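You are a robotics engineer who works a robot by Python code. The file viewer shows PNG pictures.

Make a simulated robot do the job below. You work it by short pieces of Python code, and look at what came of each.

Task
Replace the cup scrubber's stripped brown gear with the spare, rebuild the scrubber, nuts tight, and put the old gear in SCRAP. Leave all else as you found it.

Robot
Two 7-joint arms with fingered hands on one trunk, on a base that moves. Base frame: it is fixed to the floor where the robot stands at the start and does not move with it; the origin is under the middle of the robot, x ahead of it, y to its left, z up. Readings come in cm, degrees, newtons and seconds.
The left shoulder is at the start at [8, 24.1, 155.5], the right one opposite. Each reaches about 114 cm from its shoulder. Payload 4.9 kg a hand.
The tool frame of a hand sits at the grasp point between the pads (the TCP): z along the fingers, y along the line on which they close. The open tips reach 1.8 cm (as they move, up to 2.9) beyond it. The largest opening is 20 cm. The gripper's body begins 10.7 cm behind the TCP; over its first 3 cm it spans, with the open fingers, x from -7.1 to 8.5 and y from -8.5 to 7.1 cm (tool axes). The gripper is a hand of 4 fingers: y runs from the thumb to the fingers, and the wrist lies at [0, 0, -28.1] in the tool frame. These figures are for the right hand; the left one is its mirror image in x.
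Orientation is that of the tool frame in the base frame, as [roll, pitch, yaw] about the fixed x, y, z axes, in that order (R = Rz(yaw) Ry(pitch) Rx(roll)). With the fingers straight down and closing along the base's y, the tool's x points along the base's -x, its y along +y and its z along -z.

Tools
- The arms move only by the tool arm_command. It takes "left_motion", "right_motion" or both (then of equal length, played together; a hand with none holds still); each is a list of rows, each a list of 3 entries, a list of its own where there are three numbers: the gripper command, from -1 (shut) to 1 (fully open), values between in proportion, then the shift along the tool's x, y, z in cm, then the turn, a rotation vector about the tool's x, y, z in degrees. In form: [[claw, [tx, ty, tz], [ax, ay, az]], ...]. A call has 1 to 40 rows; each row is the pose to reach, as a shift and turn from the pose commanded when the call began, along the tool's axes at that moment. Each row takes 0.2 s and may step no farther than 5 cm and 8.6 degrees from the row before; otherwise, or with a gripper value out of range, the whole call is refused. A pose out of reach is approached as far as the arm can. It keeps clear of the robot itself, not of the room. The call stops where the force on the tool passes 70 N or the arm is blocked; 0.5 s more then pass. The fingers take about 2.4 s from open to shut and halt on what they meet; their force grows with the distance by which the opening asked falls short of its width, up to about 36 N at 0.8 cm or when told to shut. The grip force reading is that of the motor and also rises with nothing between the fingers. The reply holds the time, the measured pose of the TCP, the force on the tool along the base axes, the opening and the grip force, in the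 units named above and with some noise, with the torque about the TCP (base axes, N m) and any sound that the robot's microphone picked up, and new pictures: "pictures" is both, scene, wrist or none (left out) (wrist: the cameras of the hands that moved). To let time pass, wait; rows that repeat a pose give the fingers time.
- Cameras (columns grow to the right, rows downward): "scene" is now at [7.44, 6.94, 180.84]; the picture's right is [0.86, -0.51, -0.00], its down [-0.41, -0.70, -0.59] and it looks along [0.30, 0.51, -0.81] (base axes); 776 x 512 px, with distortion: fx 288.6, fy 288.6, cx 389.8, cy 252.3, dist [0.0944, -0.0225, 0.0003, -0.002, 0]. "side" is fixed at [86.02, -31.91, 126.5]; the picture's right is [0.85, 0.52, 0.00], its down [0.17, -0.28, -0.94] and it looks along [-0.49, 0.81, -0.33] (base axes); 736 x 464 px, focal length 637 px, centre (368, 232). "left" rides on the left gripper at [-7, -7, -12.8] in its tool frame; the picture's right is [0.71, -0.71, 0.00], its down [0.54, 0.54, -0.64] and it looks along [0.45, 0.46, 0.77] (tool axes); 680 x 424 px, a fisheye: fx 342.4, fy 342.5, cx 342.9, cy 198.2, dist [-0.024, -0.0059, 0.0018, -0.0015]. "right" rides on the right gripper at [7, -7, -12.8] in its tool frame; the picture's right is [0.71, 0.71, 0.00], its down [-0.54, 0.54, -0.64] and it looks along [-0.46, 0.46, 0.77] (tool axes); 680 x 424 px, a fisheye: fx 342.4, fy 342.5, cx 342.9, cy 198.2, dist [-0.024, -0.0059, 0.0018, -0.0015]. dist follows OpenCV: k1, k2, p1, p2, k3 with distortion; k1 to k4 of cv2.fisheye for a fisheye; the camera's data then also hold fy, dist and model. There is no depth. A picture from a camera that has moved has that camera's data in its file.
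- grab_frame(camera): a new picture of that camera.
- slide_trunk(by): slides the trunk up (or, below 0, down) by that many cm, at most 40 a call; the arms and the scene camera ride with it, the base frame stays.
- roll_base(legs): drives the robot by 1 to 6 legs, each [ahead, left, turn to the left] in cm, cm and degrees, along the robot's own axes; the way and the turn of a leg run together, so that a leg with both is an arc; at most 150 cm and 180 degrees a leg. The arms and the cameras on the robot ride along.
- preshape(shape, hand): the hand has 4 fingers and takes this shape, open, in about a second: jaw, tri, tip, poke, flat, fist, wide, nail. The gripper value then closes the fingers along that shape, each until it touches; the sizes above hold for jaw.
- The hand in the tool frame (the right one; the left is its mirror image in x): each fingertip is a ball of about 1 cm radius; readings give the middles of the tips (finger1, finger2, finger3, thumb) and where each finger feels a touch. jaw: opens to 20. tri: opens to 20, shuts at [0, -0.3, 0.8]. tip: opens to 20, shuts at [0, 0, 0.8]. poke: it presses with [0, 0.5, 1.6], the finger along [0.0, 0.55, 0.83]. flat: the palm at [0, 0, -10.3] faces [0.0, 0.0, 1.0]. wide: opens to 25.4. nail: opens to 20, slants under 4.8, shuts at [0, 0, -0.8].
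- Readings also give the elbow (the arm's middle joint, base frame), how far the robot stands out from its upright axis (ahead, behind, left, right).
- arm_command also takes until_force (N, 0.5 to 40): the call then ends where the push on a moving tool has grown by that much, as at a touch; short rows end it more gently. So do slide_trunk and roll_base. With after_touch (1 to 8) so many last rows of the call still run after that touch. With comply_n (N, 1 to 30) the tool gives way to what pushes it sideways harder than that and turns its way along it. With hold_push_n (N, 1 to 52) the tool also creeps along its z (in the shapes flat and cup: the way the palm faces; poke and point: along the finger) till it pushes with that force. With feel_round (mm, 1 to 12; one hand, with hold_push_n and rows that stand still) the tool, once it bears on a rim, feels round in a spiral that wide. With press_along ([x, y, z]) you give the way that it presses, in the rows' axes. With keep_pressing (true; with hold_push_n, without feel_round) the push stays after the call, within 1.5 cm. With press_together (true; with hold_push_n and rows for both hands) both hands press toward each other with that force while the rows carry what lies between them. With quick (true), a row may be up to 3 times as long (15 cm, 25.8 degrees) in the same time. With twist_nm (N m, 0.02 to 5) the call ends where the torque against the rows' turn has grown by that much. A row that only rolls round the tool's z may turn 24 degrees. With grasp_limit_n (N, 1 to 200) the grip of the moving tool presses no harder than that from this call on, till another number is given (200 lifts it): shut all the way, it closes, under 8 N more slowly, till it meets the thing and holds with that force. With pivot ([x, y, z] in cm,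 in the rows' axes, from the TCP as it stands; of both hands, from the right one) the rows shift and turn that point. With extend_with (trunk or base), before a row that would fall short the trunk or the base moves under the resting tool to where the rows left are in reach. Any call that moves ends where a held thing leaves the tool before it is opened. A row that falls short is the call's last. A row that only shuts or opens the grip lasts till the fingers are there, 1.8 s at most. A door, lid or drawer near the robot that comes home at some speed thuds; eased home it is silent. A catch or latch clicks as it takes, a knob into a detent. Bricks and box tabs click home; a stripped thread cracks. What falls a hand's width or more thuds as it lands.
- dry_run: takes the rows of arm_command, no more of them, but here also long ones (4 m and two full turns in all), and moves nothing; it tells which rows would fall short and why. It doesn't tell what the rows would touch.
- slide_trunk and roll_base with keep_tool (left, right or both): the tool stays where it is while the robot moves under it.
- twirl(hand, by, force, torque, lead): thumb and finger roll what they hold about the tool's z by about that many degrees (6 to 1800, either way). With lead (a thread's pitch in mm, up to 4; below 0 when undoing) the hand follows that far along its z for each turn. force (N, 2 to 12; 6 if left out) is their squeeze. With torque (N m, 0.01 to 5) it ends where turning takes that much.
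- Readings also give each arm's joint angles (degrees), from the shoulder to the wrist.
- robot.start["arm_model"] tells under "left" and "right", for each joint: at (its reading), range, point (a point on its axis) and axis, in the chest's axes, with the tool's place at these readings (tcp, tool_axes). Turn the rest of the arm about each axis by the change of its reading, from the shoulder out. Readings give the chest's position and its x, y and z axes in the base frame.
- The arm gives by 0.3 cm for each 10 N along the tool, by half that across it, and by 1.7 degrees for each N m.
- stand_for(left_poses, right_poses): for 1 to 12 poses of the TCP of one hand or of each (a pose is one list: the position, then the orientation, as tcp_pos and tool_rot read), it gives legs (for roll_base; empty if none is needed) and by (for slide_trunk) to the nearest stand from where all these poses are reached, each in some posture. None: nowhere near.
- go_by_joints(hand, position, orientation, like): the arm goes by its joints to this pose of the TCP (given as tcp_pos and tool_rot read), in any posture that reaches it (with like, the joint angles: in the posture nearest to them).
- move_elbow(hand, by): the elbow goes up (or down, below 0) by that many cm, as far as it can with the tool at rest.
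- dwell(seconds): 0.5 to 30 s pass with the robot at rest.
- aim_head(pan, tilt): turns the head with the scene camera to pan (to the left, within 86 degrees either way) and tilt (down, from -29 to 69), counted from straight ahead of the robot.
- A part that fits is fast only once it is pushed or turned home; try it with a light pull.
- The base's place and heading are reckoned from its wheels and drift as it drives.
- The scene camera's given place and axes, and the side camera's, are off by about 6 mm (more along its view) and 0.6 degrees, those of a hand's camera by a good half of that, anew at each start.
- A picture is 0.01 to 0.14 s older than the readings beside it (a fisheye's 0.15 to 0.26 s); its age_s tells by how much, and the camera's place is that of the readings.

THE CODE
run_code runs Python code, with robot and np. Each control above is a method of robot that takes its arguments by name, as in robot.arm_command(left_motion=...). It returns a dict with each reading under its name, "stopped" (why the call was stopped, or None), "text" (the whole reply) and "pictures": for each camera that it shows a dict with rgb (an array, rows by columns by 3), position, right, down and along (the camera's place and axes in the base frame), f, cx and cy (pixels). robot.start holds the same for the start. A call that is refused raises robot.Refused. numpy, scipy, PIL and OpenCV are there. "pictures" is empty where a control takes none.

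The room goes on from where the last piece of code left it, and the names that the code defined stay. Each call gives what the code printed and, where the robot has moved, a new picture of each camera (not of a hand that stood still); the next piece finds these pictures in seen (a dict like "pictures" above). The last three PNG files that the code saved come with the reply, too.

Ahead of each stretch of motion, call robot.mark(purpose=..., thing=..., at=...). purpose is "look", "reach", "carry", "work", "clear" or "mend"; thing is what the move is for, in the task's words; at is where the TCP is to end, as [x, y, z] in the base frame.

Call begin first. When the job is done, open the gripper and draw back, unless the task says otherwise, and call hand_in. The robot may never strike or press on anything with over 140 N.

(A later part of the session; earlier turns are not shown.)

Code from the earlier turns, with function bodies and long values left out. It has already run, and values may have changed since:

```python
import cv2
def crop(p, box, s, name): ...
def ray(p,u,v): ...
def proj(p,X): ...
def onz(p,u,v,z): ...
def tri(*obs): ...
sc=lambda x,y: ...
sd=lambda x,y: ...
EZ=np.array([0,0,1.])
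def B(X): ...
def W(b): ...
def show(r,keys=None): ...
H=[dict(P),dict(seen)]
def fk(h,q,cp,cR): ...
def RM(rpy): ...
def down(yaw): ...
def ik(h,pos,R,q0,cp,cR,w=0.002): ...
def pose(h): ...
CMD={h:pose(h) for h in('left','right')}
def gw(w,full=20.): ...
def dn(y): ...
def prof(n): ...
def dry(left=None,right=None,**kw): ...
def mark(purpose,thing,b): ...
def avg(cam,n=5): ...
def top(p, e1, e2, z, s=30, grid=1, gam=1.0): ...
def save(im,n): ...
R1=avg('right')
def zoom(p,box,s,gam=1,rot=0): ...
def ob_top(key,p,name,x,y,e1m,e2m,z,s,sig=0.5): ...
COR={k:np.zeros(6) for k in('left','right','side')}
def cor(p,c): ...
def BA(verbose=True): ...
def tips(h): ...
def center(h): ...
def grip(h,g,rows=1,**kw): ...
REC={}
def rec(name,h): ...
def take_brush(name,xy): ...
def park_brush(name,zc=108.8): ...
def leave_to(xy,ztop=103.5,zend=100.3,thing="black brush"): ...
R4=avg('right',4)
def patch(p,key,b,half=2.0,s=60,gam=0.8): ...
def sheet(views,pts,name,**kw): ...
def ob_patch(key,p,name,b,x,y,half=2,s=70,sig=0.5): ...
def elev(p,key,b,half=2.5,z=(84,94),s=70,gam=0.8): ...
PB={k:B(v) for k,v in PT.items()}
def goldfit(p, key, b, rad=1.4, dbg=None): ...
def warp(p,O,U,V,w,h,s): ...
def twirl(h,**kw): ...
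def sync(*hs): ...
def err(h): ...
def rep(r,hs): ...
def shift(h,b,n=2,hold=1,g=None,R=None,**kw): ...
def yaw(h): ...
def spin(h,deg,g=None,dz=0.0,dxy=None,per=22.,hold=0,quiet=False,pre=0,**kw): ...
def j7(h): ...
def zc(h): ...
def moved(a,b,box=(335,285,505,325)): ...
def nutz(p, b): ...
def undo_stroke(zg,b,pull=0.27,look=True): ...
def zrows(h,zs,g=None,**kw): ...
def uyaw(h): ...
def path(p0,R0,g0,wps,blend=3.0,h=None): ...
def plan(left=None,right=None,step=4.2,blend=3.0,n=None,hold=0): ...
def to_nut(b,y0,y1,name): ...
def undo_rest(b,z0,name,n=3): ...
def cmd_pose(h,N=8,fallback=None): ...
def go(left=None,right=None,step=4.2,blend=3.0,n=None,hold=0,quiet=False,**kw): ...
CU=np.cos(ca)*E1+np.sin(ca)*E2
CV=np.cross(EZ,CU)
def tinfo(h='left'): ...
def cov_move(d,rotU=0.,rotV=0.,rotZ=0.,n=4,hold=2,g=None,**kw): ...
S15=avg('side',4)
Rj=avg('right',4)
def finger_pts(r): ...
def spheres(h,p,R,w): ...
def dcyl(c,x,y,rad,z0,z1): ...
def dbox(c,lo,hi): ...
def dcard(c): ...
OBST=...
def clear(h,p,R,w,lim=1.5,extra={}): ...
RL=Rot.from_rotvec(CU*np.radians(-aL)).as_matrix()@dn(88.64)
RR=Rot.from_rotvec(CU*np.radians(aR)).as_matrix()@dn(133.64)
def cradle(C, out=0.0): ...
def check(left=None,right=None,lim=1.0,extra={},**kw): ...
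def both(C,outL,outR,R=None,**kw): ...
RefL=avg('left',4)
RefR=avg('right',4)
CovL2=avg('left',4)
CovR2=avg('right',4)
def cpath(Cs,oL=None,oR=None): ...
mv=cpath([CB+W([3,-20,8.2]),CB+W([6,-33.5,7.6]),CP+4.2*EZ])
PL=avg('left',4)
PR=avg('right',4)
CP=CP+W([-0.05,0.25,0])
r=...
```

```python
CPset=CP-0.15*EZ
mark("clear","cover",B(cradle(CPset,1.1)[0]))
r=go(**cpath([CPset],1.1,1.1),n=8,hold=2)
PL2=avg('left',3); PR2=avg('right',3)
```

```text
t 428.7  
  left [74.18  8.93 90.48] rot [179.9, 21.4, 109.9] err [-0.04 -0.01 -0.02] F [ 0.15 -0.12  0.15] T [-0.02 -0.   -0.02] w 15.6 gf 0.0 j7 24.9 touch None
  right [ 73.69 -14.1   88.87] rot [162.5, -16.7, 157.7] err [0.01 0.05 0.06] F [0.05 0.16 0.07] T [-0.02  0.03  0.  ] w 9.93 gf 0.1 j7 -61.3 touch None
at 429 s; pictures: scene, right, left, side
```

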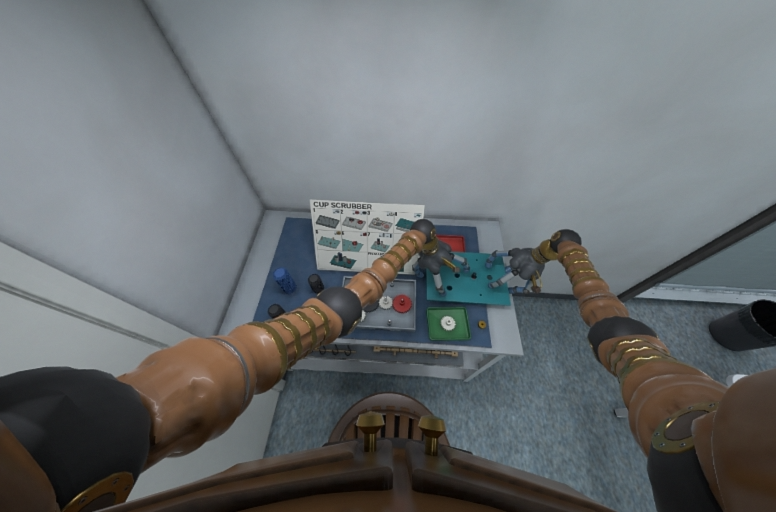

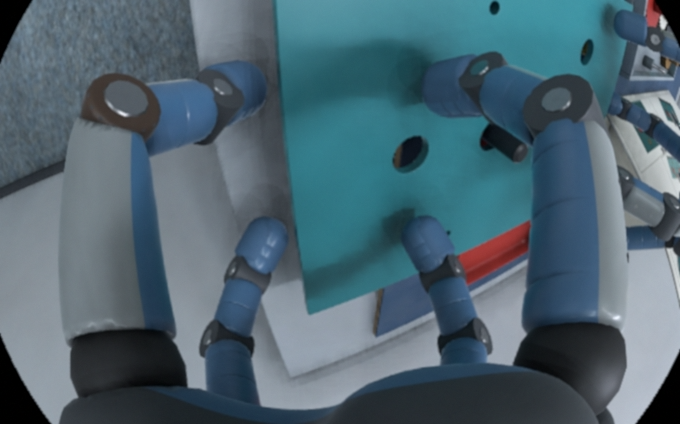

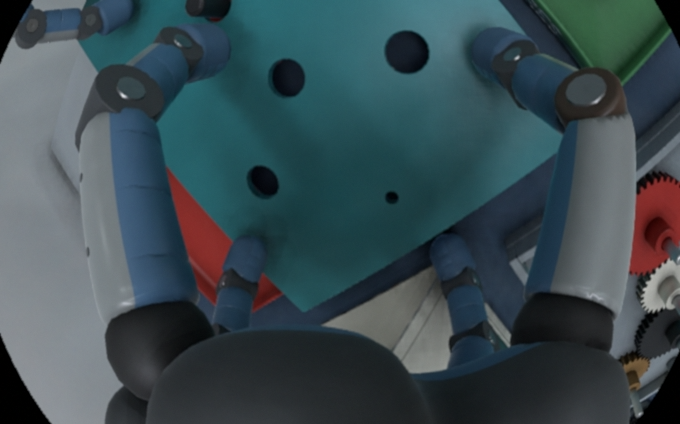

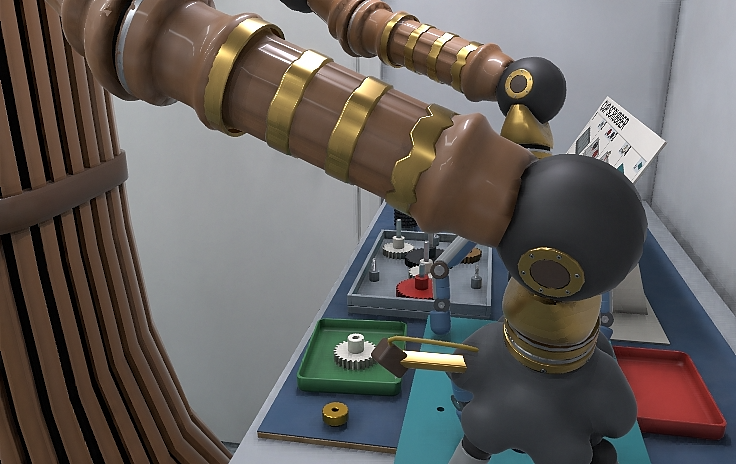

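```python
OBST['base']=lambda c:dbox(c,[51.8,19.4,84],[71.6,48.2,86.3])
PARKCOV={'parked cover':lambda c:dbox(np.array([(W(c)-CPset)@CU,(W(c)-CPset)@CV,c[2]-87.5]),[-11.23,-15.72,0],[11.23,15.72,.6]),'handle':lambda c:dcyl(c,73.9,-3.85,.7,85,90.5)}
pl,pr=CMD['left'][0],CMD['right'][0]; pB=PB['pB']
mv=dict(left=[(pl+W([-0.5,0,6.5]),RL,None),(W([64,26,102]),None,None),(W([57,70,107]),dn(88.64),None)],
        right=[(pr+W([0,0,7]),RR,None),(W([64,5,101]),None,None),(W([66,36,100.5]),dn(150),gw(12))])
check(**mv,extra=PARKCOV); dry(**mv)
```

```text
21 rows; near: {('left', 'parked cover'): 0.61, ('right', 'parked cover'): 0.4} hand-hand 9.0
21 rows; every row is in reach
left fingertips at the last pose, as now bent (base frame): [[30.7, 77.7, 106.2], [36.0, 88.9, 106.2], [24.7, 94.1, 106.2], [19.5, 83.0, 106.2]]
right fingertips at the last pose, as now bent (base frame): [[42.5, 58.4, 99.7], [49.3, 63.4, 99.7], [54.2, 56.6, 99.7], [47.5, 51.5, 99.7]]
at 429 s; pictures: scene, side
```

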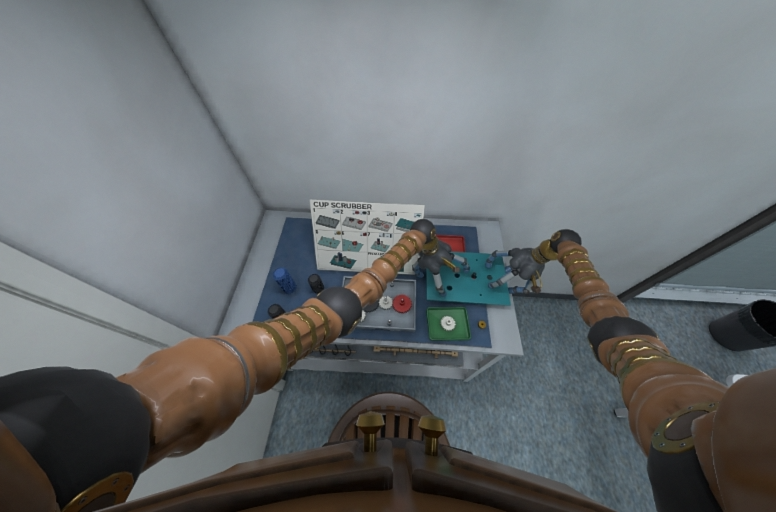

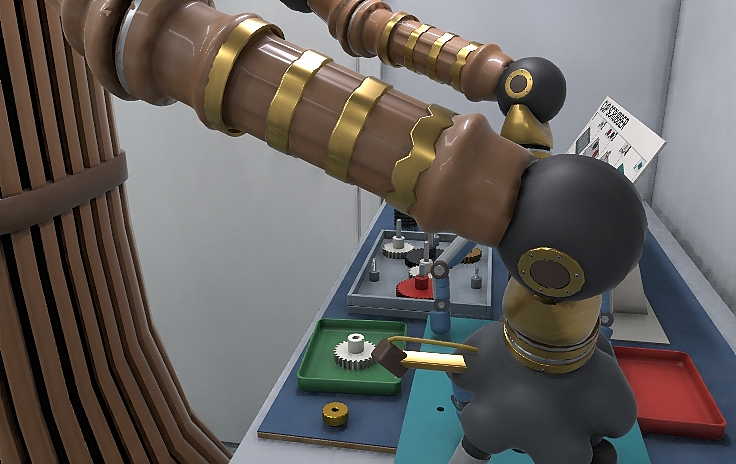

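```python
mv['right'][-1]=(W([pB[0],pB[1],99]),dn(150),None); mv['left'][-1]=(W([57,72,107]),dn(88.64),None)
check(**mv,extra=PARKCOV)
mark("reach","brown gear",[pB[0],pB[1],90])
r=go(**mv,hold=1,blend=2.5)
G0=avg('right',5); S20=avg('side',4)
save(top(cor(G0,COR['right']),(56,75),(30,50),87.8,s=60,gam=0.7),'a.png')
```

```text
21 rows; near: {('left', 'parked cover'): 0.61, ('right', 'parked cover'): 0.38} hand-hand 9.0
t 434.1  
  left [ 56.99  72.15 106.89] rot [-179.9, 0.0, 110.0] err [-0.01  0.15 -0.11] F [ 0.28 -0.11  0.6 ] T [ 0.01 -0.    0.01] w 15.6 gf 0.1 j7 -28.3 touch None
  right [67.71 40.42 98.88] rot [179.9, 0.1, 171.1] err [ 0.15 -0.15 -0.12] F [-0.07 -0.19 -0.3 ] T [0.01 0.02 0.02] w 9.93 gf 0.2 j7 0.3 touch None
at 434 s; pictures: scene, right, left, side, a.png
```

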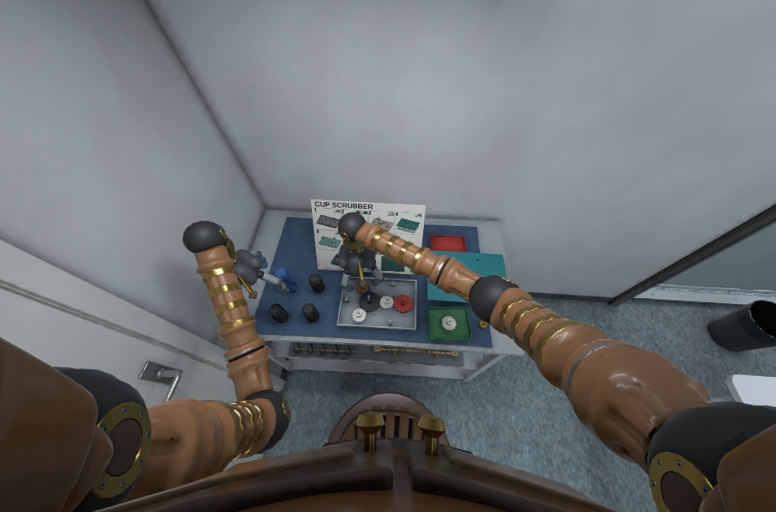

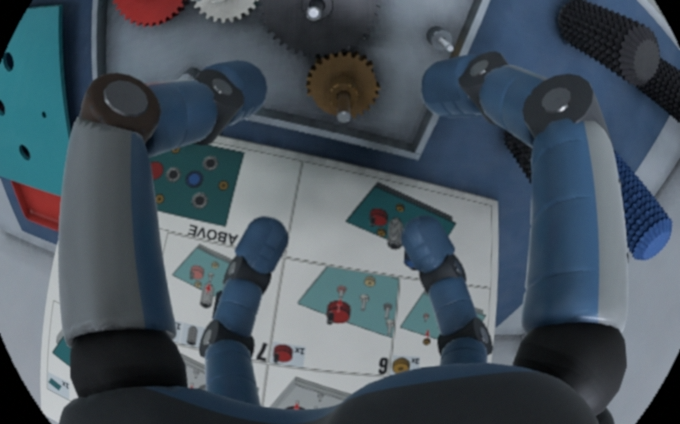

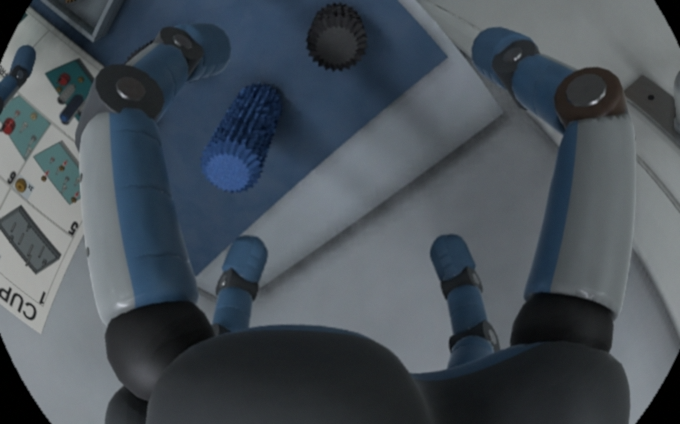

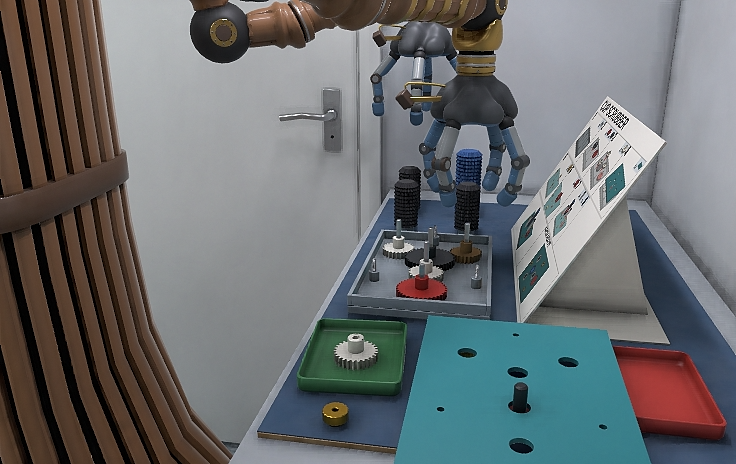

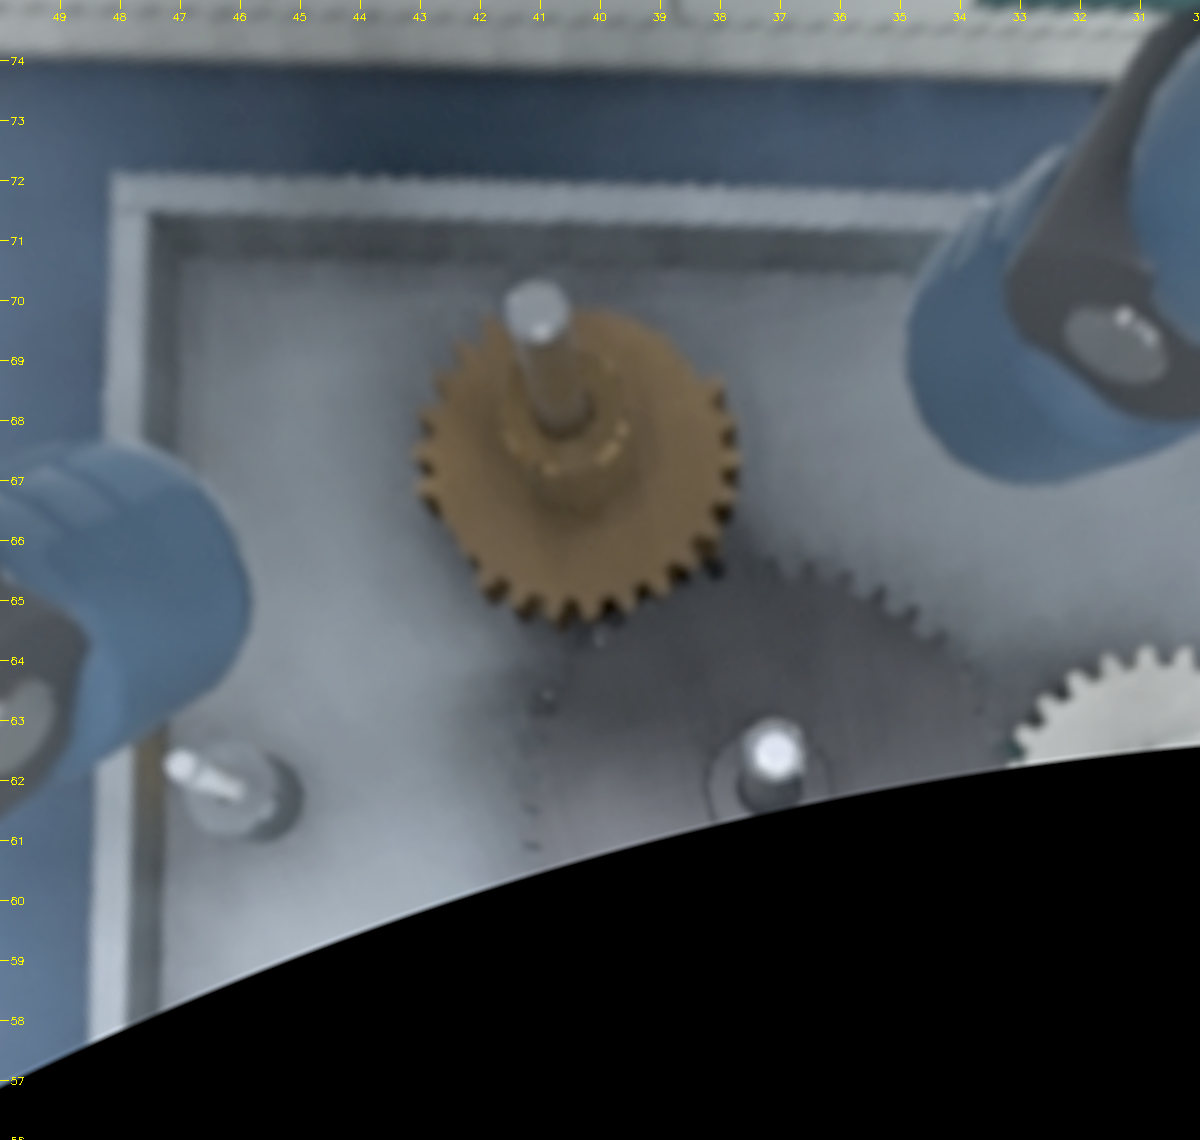

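```python
save(np.hstack([elev(S20,'side',PB[n],half=3.6,z=(84,94),s=65) for n in('pB','pC','spare')]),'a.png')
def gearfit(p,key,b,z,col,dbg=None,N=26):
    # centre and tooth phase of a gear's top face; col picks the gear's colour
    s=50;half=3.6; im=top(cor(p,COR[key]),(b[0]-half,b[0]+half),(b[1]-half,b[1]+half),z,s=s,grid=0).astype(np.float32)
    f=(im[...,0]-im[...,2]) if col=='brown' else im.min(2); f=cv2.GaussianBlur(f,(0,0),1.0)
    th=np.linspace(0,2*np.pi,720,endpoint=False)
    def ring(c,r): return cv2.remap(f,((half-c[1]-r*np.sin(th))*s-.5)[None].astype(np.float32),((half-c[0]-r*np.cos(th))*s-.5)[None].astype(np.float32),cv2.INTER_LINEAR)[0]
    def amp(c,rs=(2.5,2.6,2.7)): return sum((ring(c,r)*np.exp(1j*N*th)).mean() for r in rs)
    cs=[(x,y) for x in np.arange(-.7,.71,.05) for y in np.arange(-.7,.71,.05)]; c=np.array(max(cs,key=lambda c:abs(amp(c))))
    cs=[c+(x,y) for x in np.arange(-.05,.051,.01) for y in np.arange(-.05,.051,.01)]; c=max(cs,key=lambda c:abs(amp(c)))
    ph=np.degrees(np.angle(amp(c)))/N%(360/N)
    if dbg is not None:
        o=np.ascontiguousarray((255*(im/255)**.7).astype(np.uint8))
        for k in range(N):
            a_=np.radians(ph+k*360/N); cv2.circle(o,(int((half-c[1]-2.7*np.sin(a_))*s),int((half-c[0]-2.7*np.cos(a_))*s)),2,(255,0,255),-1)
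        dbg.append(o)
    return np.round([b[0]+c[0],b[1]+c[1],ph,abs(amp(c))],2)
D=[]
print('brown',gearfit(G0,'right',pB,87.5,'brown',D))
for nm,p in(('R1',R1),('Rj',Rj),('CovR2',CovR2),('R4',R4)): print(nm,gearfit(p,'right',PB['spare'],86.6,'white',D))
save(np.hstack(D),'b.png')
```

```text
brown [67.52 40.42  5.53  7.78]
R1 [54.79  7.2  10.38 65.  ]
Rj [54.95  7.21 10.09 52.89]
CovR2 [54.76  7.17 10.32 74.38]
R4 [54.74  7.07 10.32 35.78]
at 434 s; pictures: a.png, b.png
```

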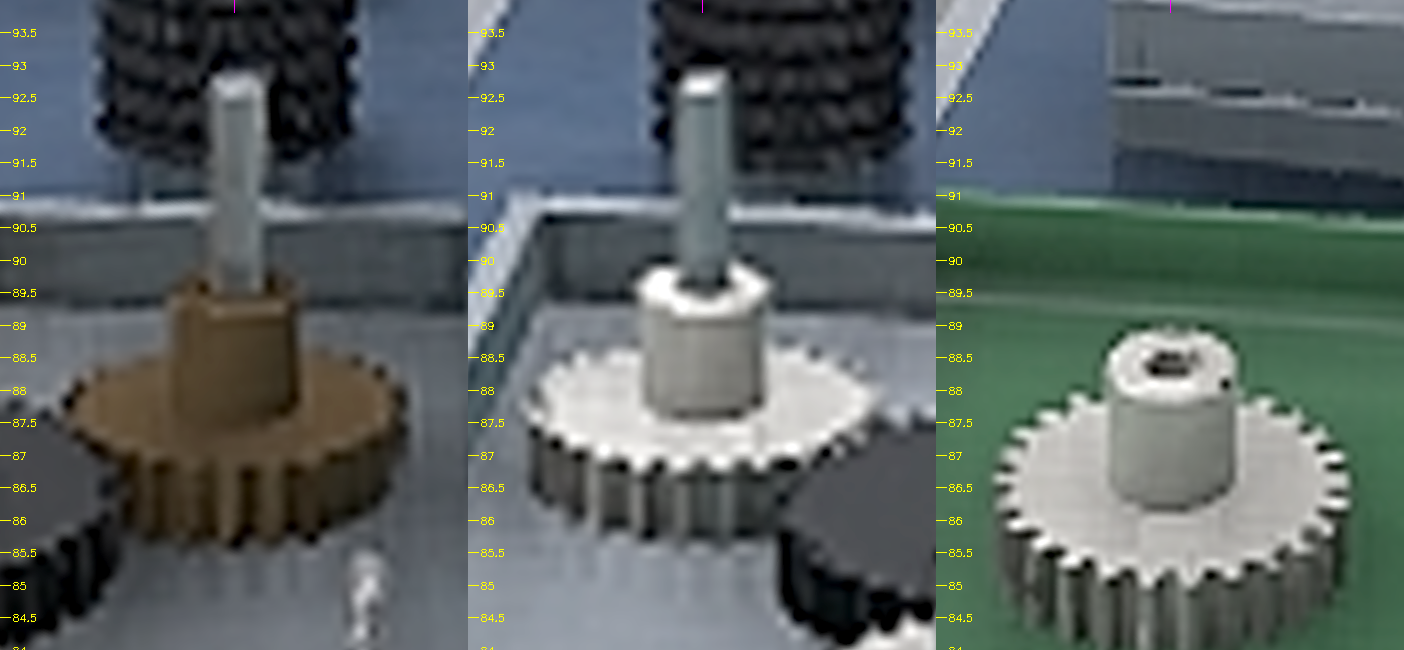

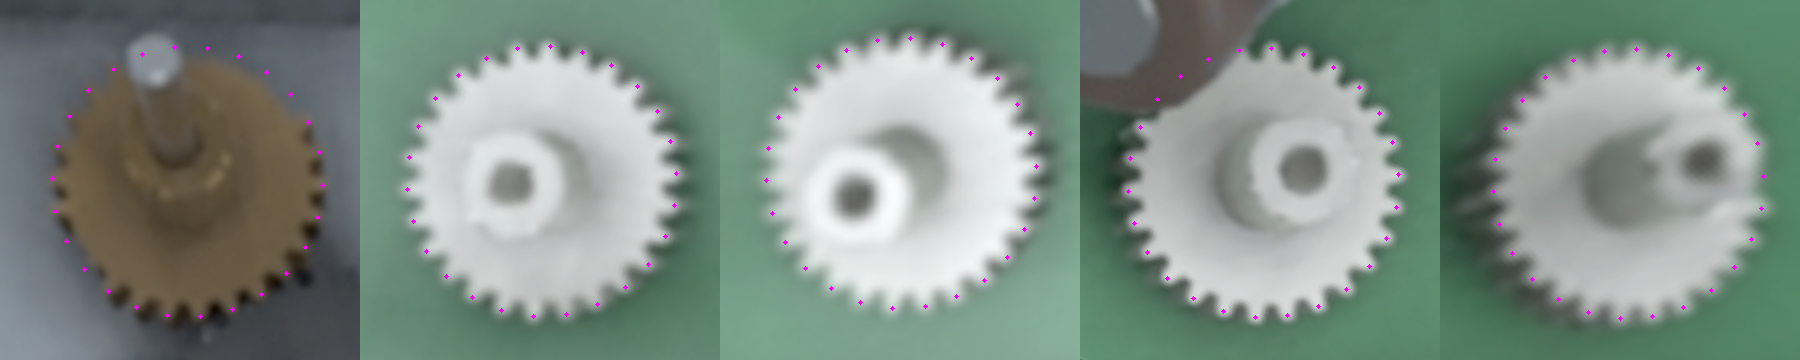

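```python
WALL={'wall':lambda c:min(dbox(c,[71.2,19.4,84],[72,48.2,88.15]),dbox(c,[51.8,47.4,84],[72,48.3,88.15])),'hubM':lambda c:dcyl(c,*PB['pM'][:2],1.0,85,89.55)}
print(clear('right',W([67.58,40.52,89.85]),dn(150),3.4,extra=WALL))
mark("reach","brown gear",[67.58,40.52,89.85])
go(right=[(W([67.58,40.52,95.5]),150,gw(4.0)),(W([67.58,40.52,90.4]),150,gw(3.3))],step=2.2,hold=2)
G1=avg('right',3)
r=zrows('right',-np.arange(1,10)*0.12,until_force=1.5); tinfo('right')
```

```text
{'pB': 1.19, 'base': 1.42, 'wall': 0.18}
t 436.7  
  right [67.66 40.53 90.32] rot [179.9, 0.1, 171.1] err [ 0.08  0.01 -0.08] F [ 0.2  -0.06 -0.09] T [0.03 0.01 0.01] w 3.23 gf 0.0 j7 -2.5 touch None
t 438.7 STOP: stopped in row 8 (right hand): the force on the tool changed by as much as was asked; the commanded pose now l 
  right [67.61 40.51 89.68] rot [179.9, 0.1, 171.1] err [ 0.11 -0.01 -0.07] F [-1.19  0.25  0.1 ] T [0.02 0.   0.01] w 3.28 gf 0.0 j7 -2.8 touch None
  tips [[2.72, 0.08, 0.82], [-0.07, 2.58, 0.83], [-2.66, -0.04, 0.78], [-0.02, -2.7, 0.81]]
  touch world []
at 439 s; pictures: scene, right, side
```

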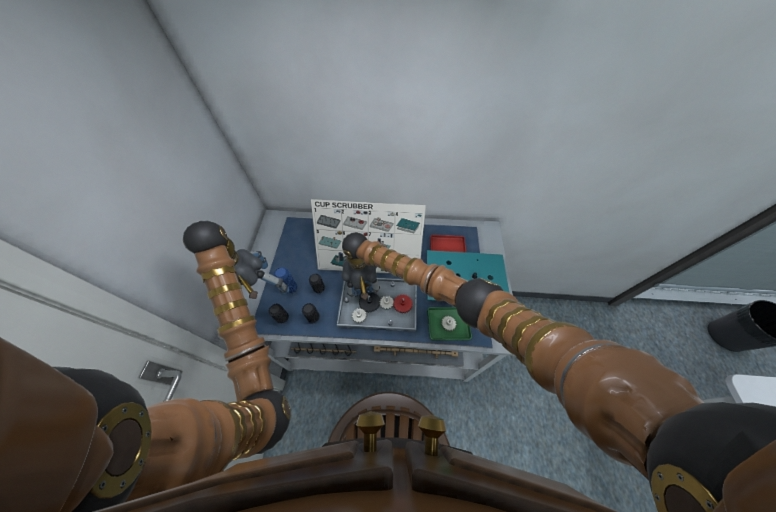

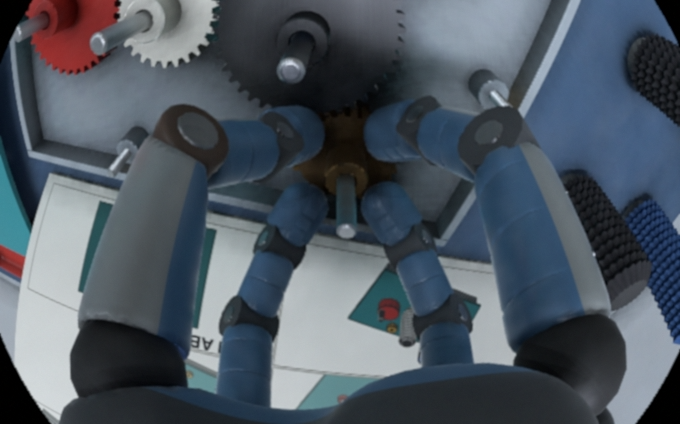

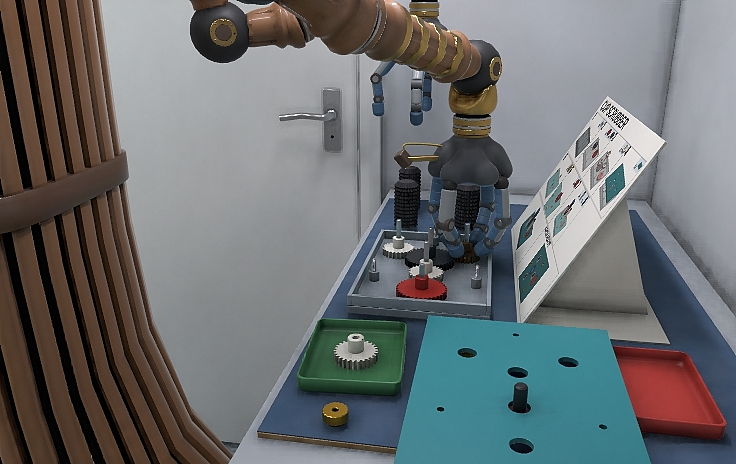

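```python
G2=avg('right',4)
zrows('right',[0.1,0.15])
r=grip('right',-1,rows=3,grasp_limit_n=14); tinfo('right')
rec('gear_home','right'); GH=CMD['right']
mark("work","brown gear",[67.58,40.52,97])
r=zrows('right',[.2,.4,.7,1.0,1.4,1.9,2.4,2.9,3.4,3.9,4.4,4.9,5.4,5.9,6.4,6.9],until_force=6)
G3=avg('right',4)
```

```text
t 439.2  
  right [67.62 40.53 89.9 ] rot [179.8, 0.1, 171.1] err [0.13 0.   0.02] F [0.4  0.49 0.  ] T [ 0.    0.01 -0.01] w 3.28 gf 0.0 j7 -2.8 touch None
t 441.0  
  right [67.6  40.51 89.86] rot [179.9, 0.1, 171.1] err [ 0.11 -0.01 -0.02] F [-0.14  0.01  0.13] T [-0.   -0.01 -0.01] w 1.32 gf 13.7 j7 -2.8 touch [[1.01, 0.12, 0.8], [-0.12, 1.0, 0.79], [-0.96, -0.03, 0.79], [0.03, -0.88, 0.84]]
  centre [0.   0.06 0.  ] [67.63 40.56 89.86] 1.25 1.3
  tips [[1.63, 0.02, 0.79], [-0.06, 1.71, 0.72], [-1.62, -0.02, 0.81], [0.01, -1.59, 0.82]]
  touch world [[66.79, 41.12, 89.06], [68.21, 41.31, 89.07], [68.42, 40.0, 89.07], [67.14, 39.77, 89.02]]
t 444.8  
  right [67.47 40.43 96.76] rot [179.9, 0.1, 171.1] err [-0.02 -0.07 -0.01] F [-0.59 -0.41  0.9 ] T [ 0.02 -0.04 -0.02] w 1.32 gf 13.5 j7 -0.7 touch [[1.07, -0.06, 0.85], [0.0, 0.99, 0.8], [-0.88, 0.01, 0.8], [0.01, -0.88, 0.79]]
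at 445 s; pictures: scene, right, side
```

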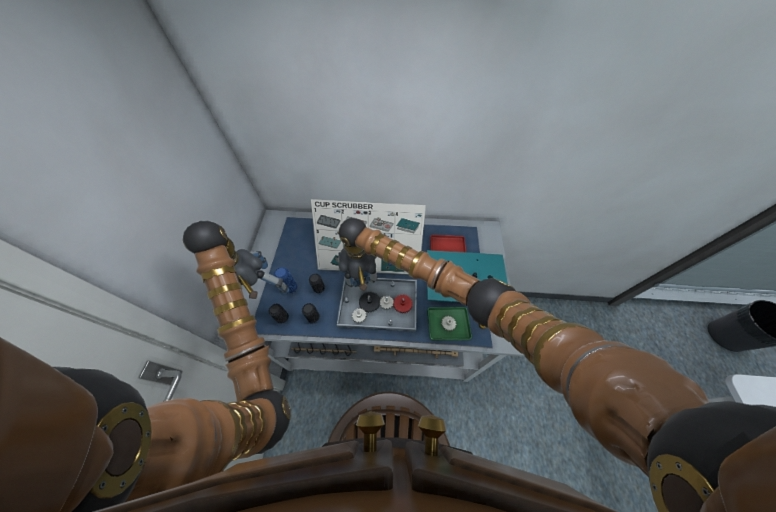

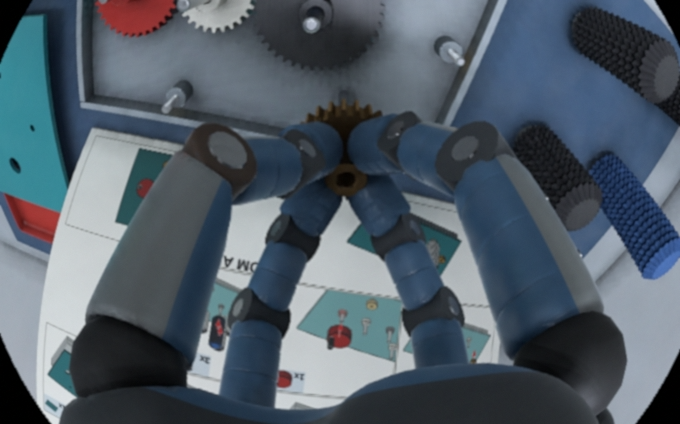

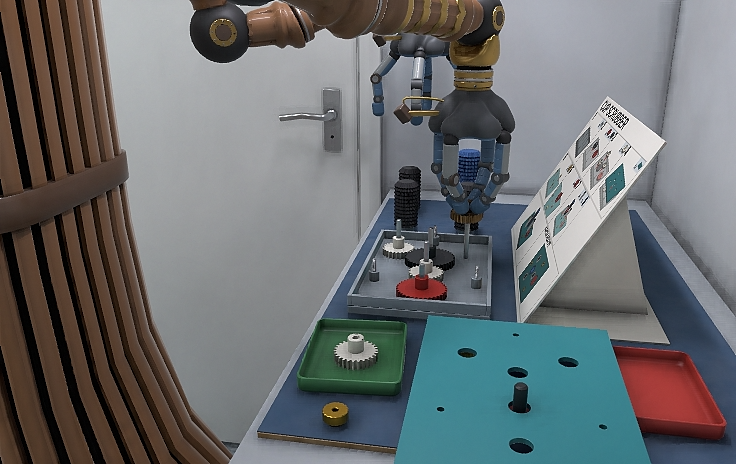

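```python
q=cor(REC['nA_park']['pic'],COR['right']); save(np.hstack([top(q,(44,70),(-22,2),84.2,s=30),top(cor(H[2]['right'],COR['right']),(44,70),(-22,2),84.2,s=30)]),'a.png')
save(np.hstack([top(cor(p,COR['right']),(56,72),(30,46),87.75,s=50,gam=0.5) for p in(G2,G3)]),'b.png')
```

```text
at 445 s; pictures: a.png, b.png
```

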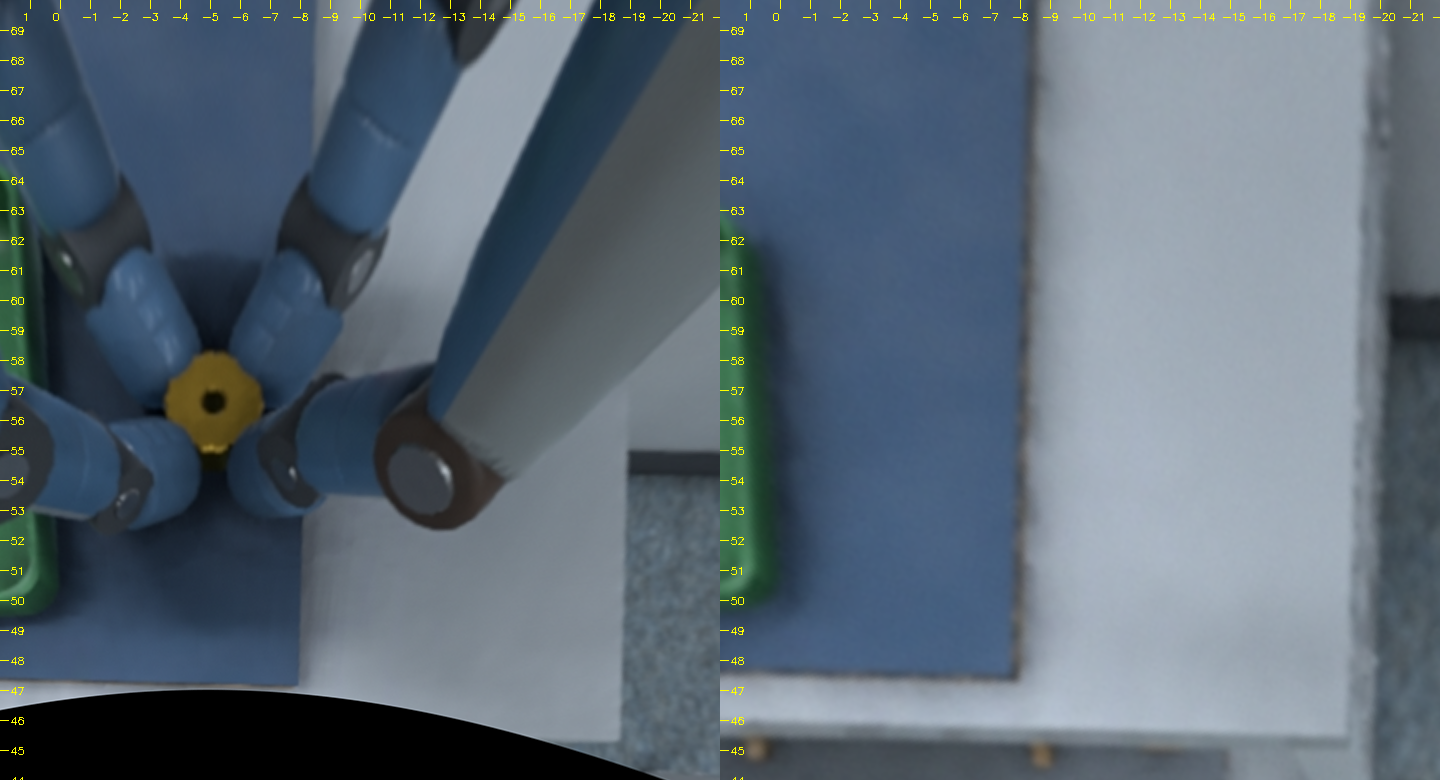

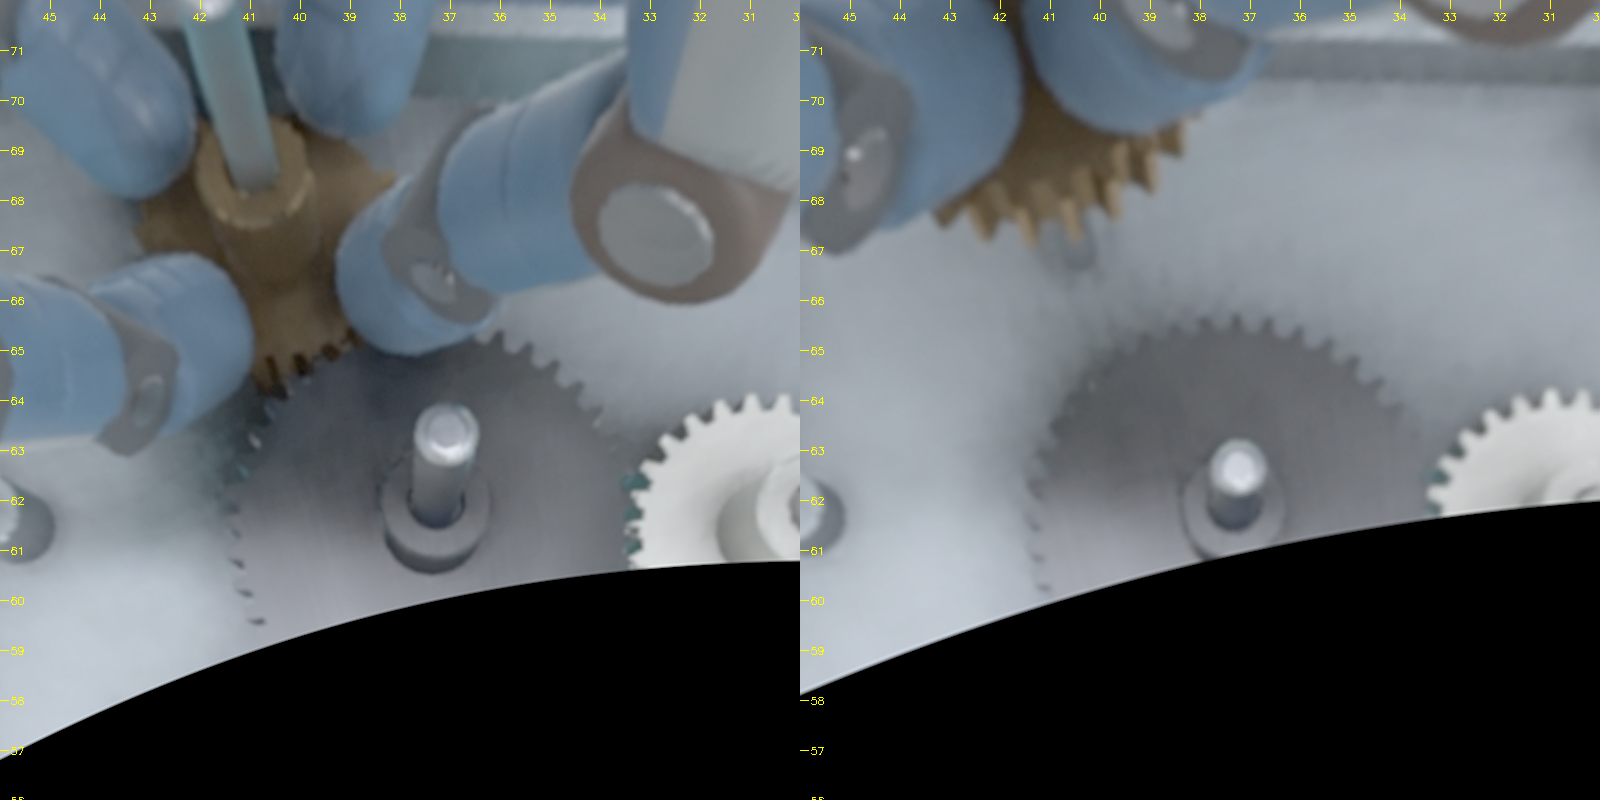

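```python
mark("carry","brown gear",[52.5,-13,87.6])
mv=dict(right=[(W([66,36,98]),150,None),(W([55,-5,97]),141,None),(W([52.5,-13,94]),141,None),(W([52.5,-13,88.5]),141,None)])
go(**mv)
r=zrows('right',-np.arange(1,12)*0.15,until_force=2)
rec('old_park','right'); OLDP=CMD['right']
if r['stopped']:
    c=B(CMD['right'][0]); mark("clear","brown gear",[c[0],c[1],94]); grip('right',gw(3.4),rows=2)
    sp=(54.8,7.2); mark("reach","spare gear",[*sp,88.7])
    go(right=[(W([c[0],c[1],94]),141,None),(W([*sp,94]),141,None),(W([*sp,89.3]),141,gw(3.3))],hold=2,blend=2.5)
    G4=avg('right',4)
    save(np.hstack([zoom(G1,(280,90,410,220),5,.6),zoom(G4,(280,90,410,220),5)]),'a.png')
```

```text
t 449.3  
  right [ 52.53 -13.19  88.45] rot [-179.9, 0.0, 162.5] err [ 0.03 -0.19 -0.05] F [ 0.45 -0.5  -1.1 ] T [-0.01  0.01  0.01] w 1.31 gf 13.9 j7 -82.4 touch [[1.02, 0.08, 0.8], [-0.04, 0.97, 0.8], [-0.9, -0.12, 0.74], [0.02, -0.89, 0.77]]
t 451.8 STOP: stopped in row 10 (right hand): the force on the tool changed by as much as was asked; the commanded pose now  
  right [ 52.45 -12.98  87.19] rot [-179.9, 0.0, 162.5] err [-0.08  0.01 -0.02] F [ 0.21  1.1  -0.4 ] T [-0.03 -0.02  0.03] w 1.31 gf 14.0 j7 -82.3 touch [[1.04, -0.04, 0.76], [0.02, 0.96, 0.81], [-0.9, -0.08, 0.77], [-0.05, -0.91, 0.8]]
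t 453.1  
  right [ 52.37 -12.91  87.22] rot [-179.9, 0.0, 162.5] err [-0.16  0.07  0.01] F [ 0.16 -0.17  0.7 ] T [ 0.04 -0.01 -0.04] w 3.39 gf 0.1 j7 -82.4 touch None
  centre [-0.01 -0.03  0.  ] [ 52.36 -12.95  87.22] 3.35 3.48
t 456.6  
  right [54.71  7.25 89.43] rot [-179.9, 0.0, 162.5] err [-0.09  0.05  0.13] F [-0.05 -0.    0.06] T [-0.02  0.01  0.02] w 3.38 gf 0.0 j7 -61.6 touch None
at 457 s; pictures: scene, right, side, a.png
```

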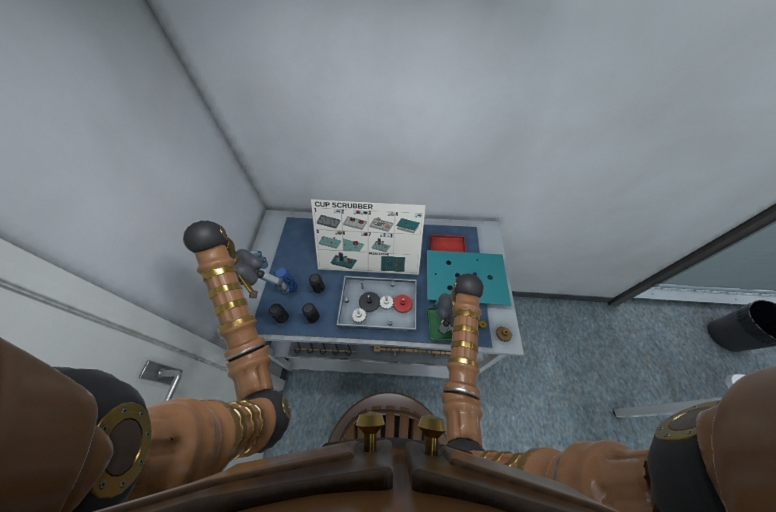

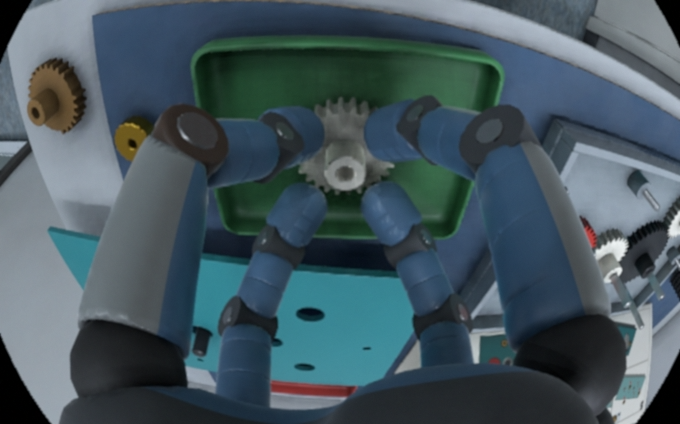

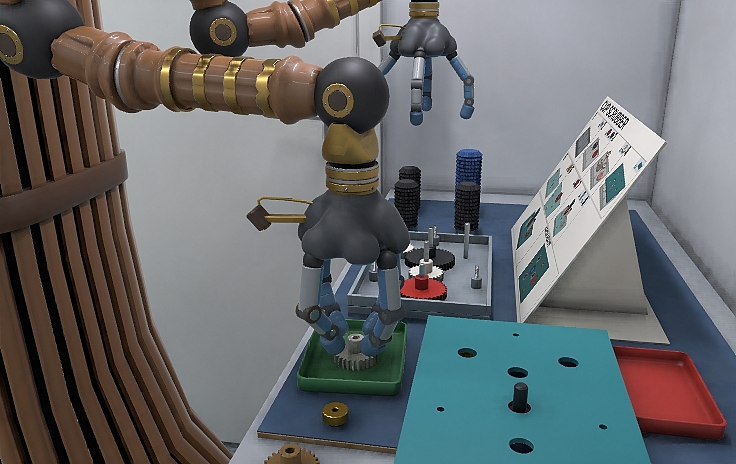

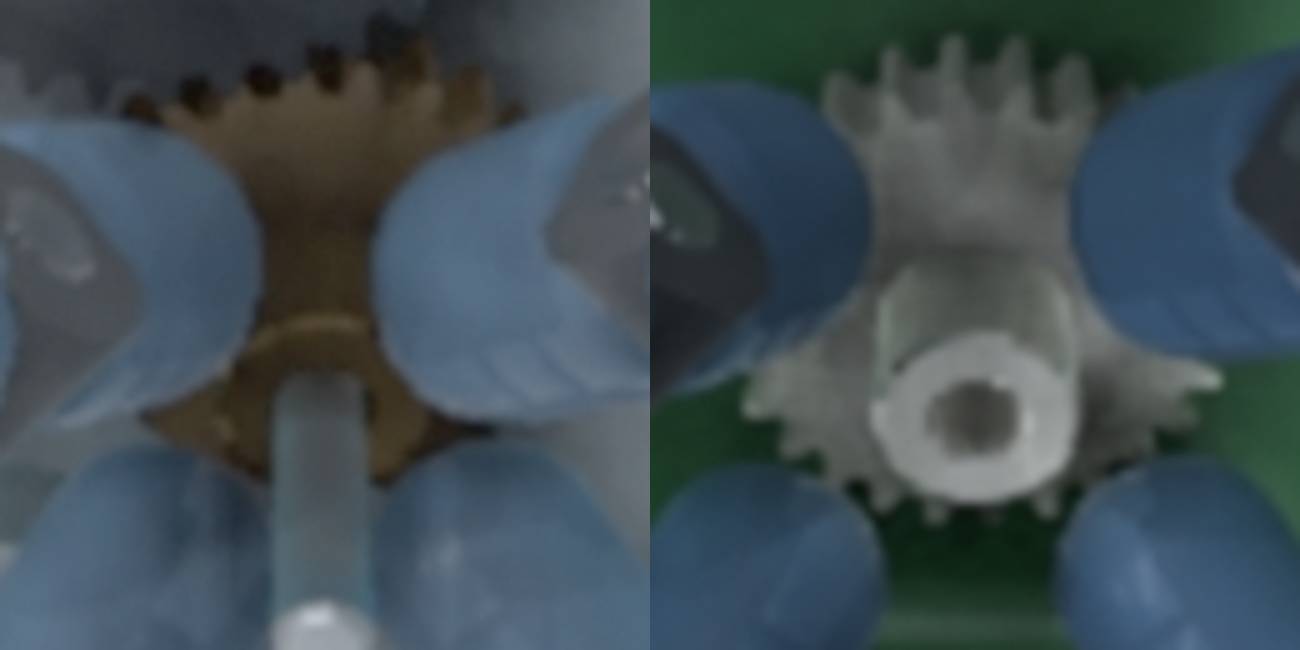

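```python
r=zrows('right',-np.arange(1,10)*0.12,until_force=1.5)
zrows('right',[0.1,0.15])
r=grip('right',-1,rows=3,grasp_limit_n=14); tinfo('right')
G5=avg('right',4)
mark("carry","spare gear",[67.6,40.54,97])
r=go(right=[(W([54.8,7.2,96]),141,None),(W([64,32,98.5]),150,None),(W([67.58,40.54,98.3]),150,None),(W([67.58,40.54,96.7]),150,None)],hold=3,blend=2.5); tinfo('right')
G6=avg('right',5); S21=avg('side',4)
save(np.hstack([zoom(G3,(280,40,410,220),5,.6),zoom(G6,(280,40,410,220),5,.8)]),'a.png')
save(np.hstack([elev(S21,'side',[67.6,40.55],half=3.6,z=(89,98),s=90)]),'b.png')
```

```text
t 458.8 STOP: stopped in row 9 (right hand): the force on the tool changed by as much as was asked; the commanded pose now l 
  right [54.78  7.09 88.47] rot [-179.9, 0.0, 162.5] err [-0.01 -0.11  0.05] F [0.21 1.1  1.2 ] T [ 0.02 -0.02  0.03] w 3.4 gf 0.0 j7 -62.0 touch [None, None, [-2.52, 0.35, 1.86], None]
t 459.5  
  right [54.76  7.23 88.51] rot [-179.9, 0.0, 162.5] err [-0.03  0.03 -0.04] F [-0.08  0.35  0.2 ] T [ 0.04  0.01 -0.02] w 3.41 gf 0.1 j7 -62.0 touch None
t 461.2  
  right [54.77  7.22 88.5 ] rot [-179.9, 0.0, 162.5] err [-0.01  0.01 -0.05] F [-0.06  0.09  0.35] T [ 0.03 -0.02 -0.01] w 1.47 gf 10.6 j7 -62.0 touch [[0.85, 0.21, 0.73], [-0.24, 1.04, 0.8], [-1.0, -0.07, 0.74], [0.05, -0.79, 0.76]]
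  centre [-0.09  0.16  0.  ] [54.94  7.28 88.5 ] 1.38 1.32
  tips [[1.6, 0.08, 0.76], [-0.1, 1.82, 0.83], [-1.78, -0.14, 0.75], [-0.02, -1.5, 0.78]]
  touch world [[54.24, 7.91, 87.77], [55.61, 7.88, 87.7], [55.51, 6.53, 87.76], [54.24, 6.63, 87.74]]
t 465.2  
  right [67.66 40.53 96.67] rot [-179.8, 0.0, 171.4] err [ 0.02  0.06 -0.06] F [ 0.2   0.16 -0.38] T [ 0.01 -0.    0.03] w 1.44 gf 14.0 j7 -0.2 touch [[0.92, 0.23, 0.7], [-0.1, 1.09, 0.77], [-1.0, -0.1, 0.66], [0.11, -0.8, 0.82]]
  tips [[1.69, 0.0, 0.77], [-0.02, 1.82, 0.78], [-1.71, 0.05, 0.75], [-0.02, -1.5, 0.78]]
  touch world [[66.97, 41.19, 95.97], [68.28, 41.43, 95.9], [68.47, 39.95, 96.01], [67.16, 39.89, 95.85]]
at 465 s; pictures: scene, right, side, a.png, b.png
```

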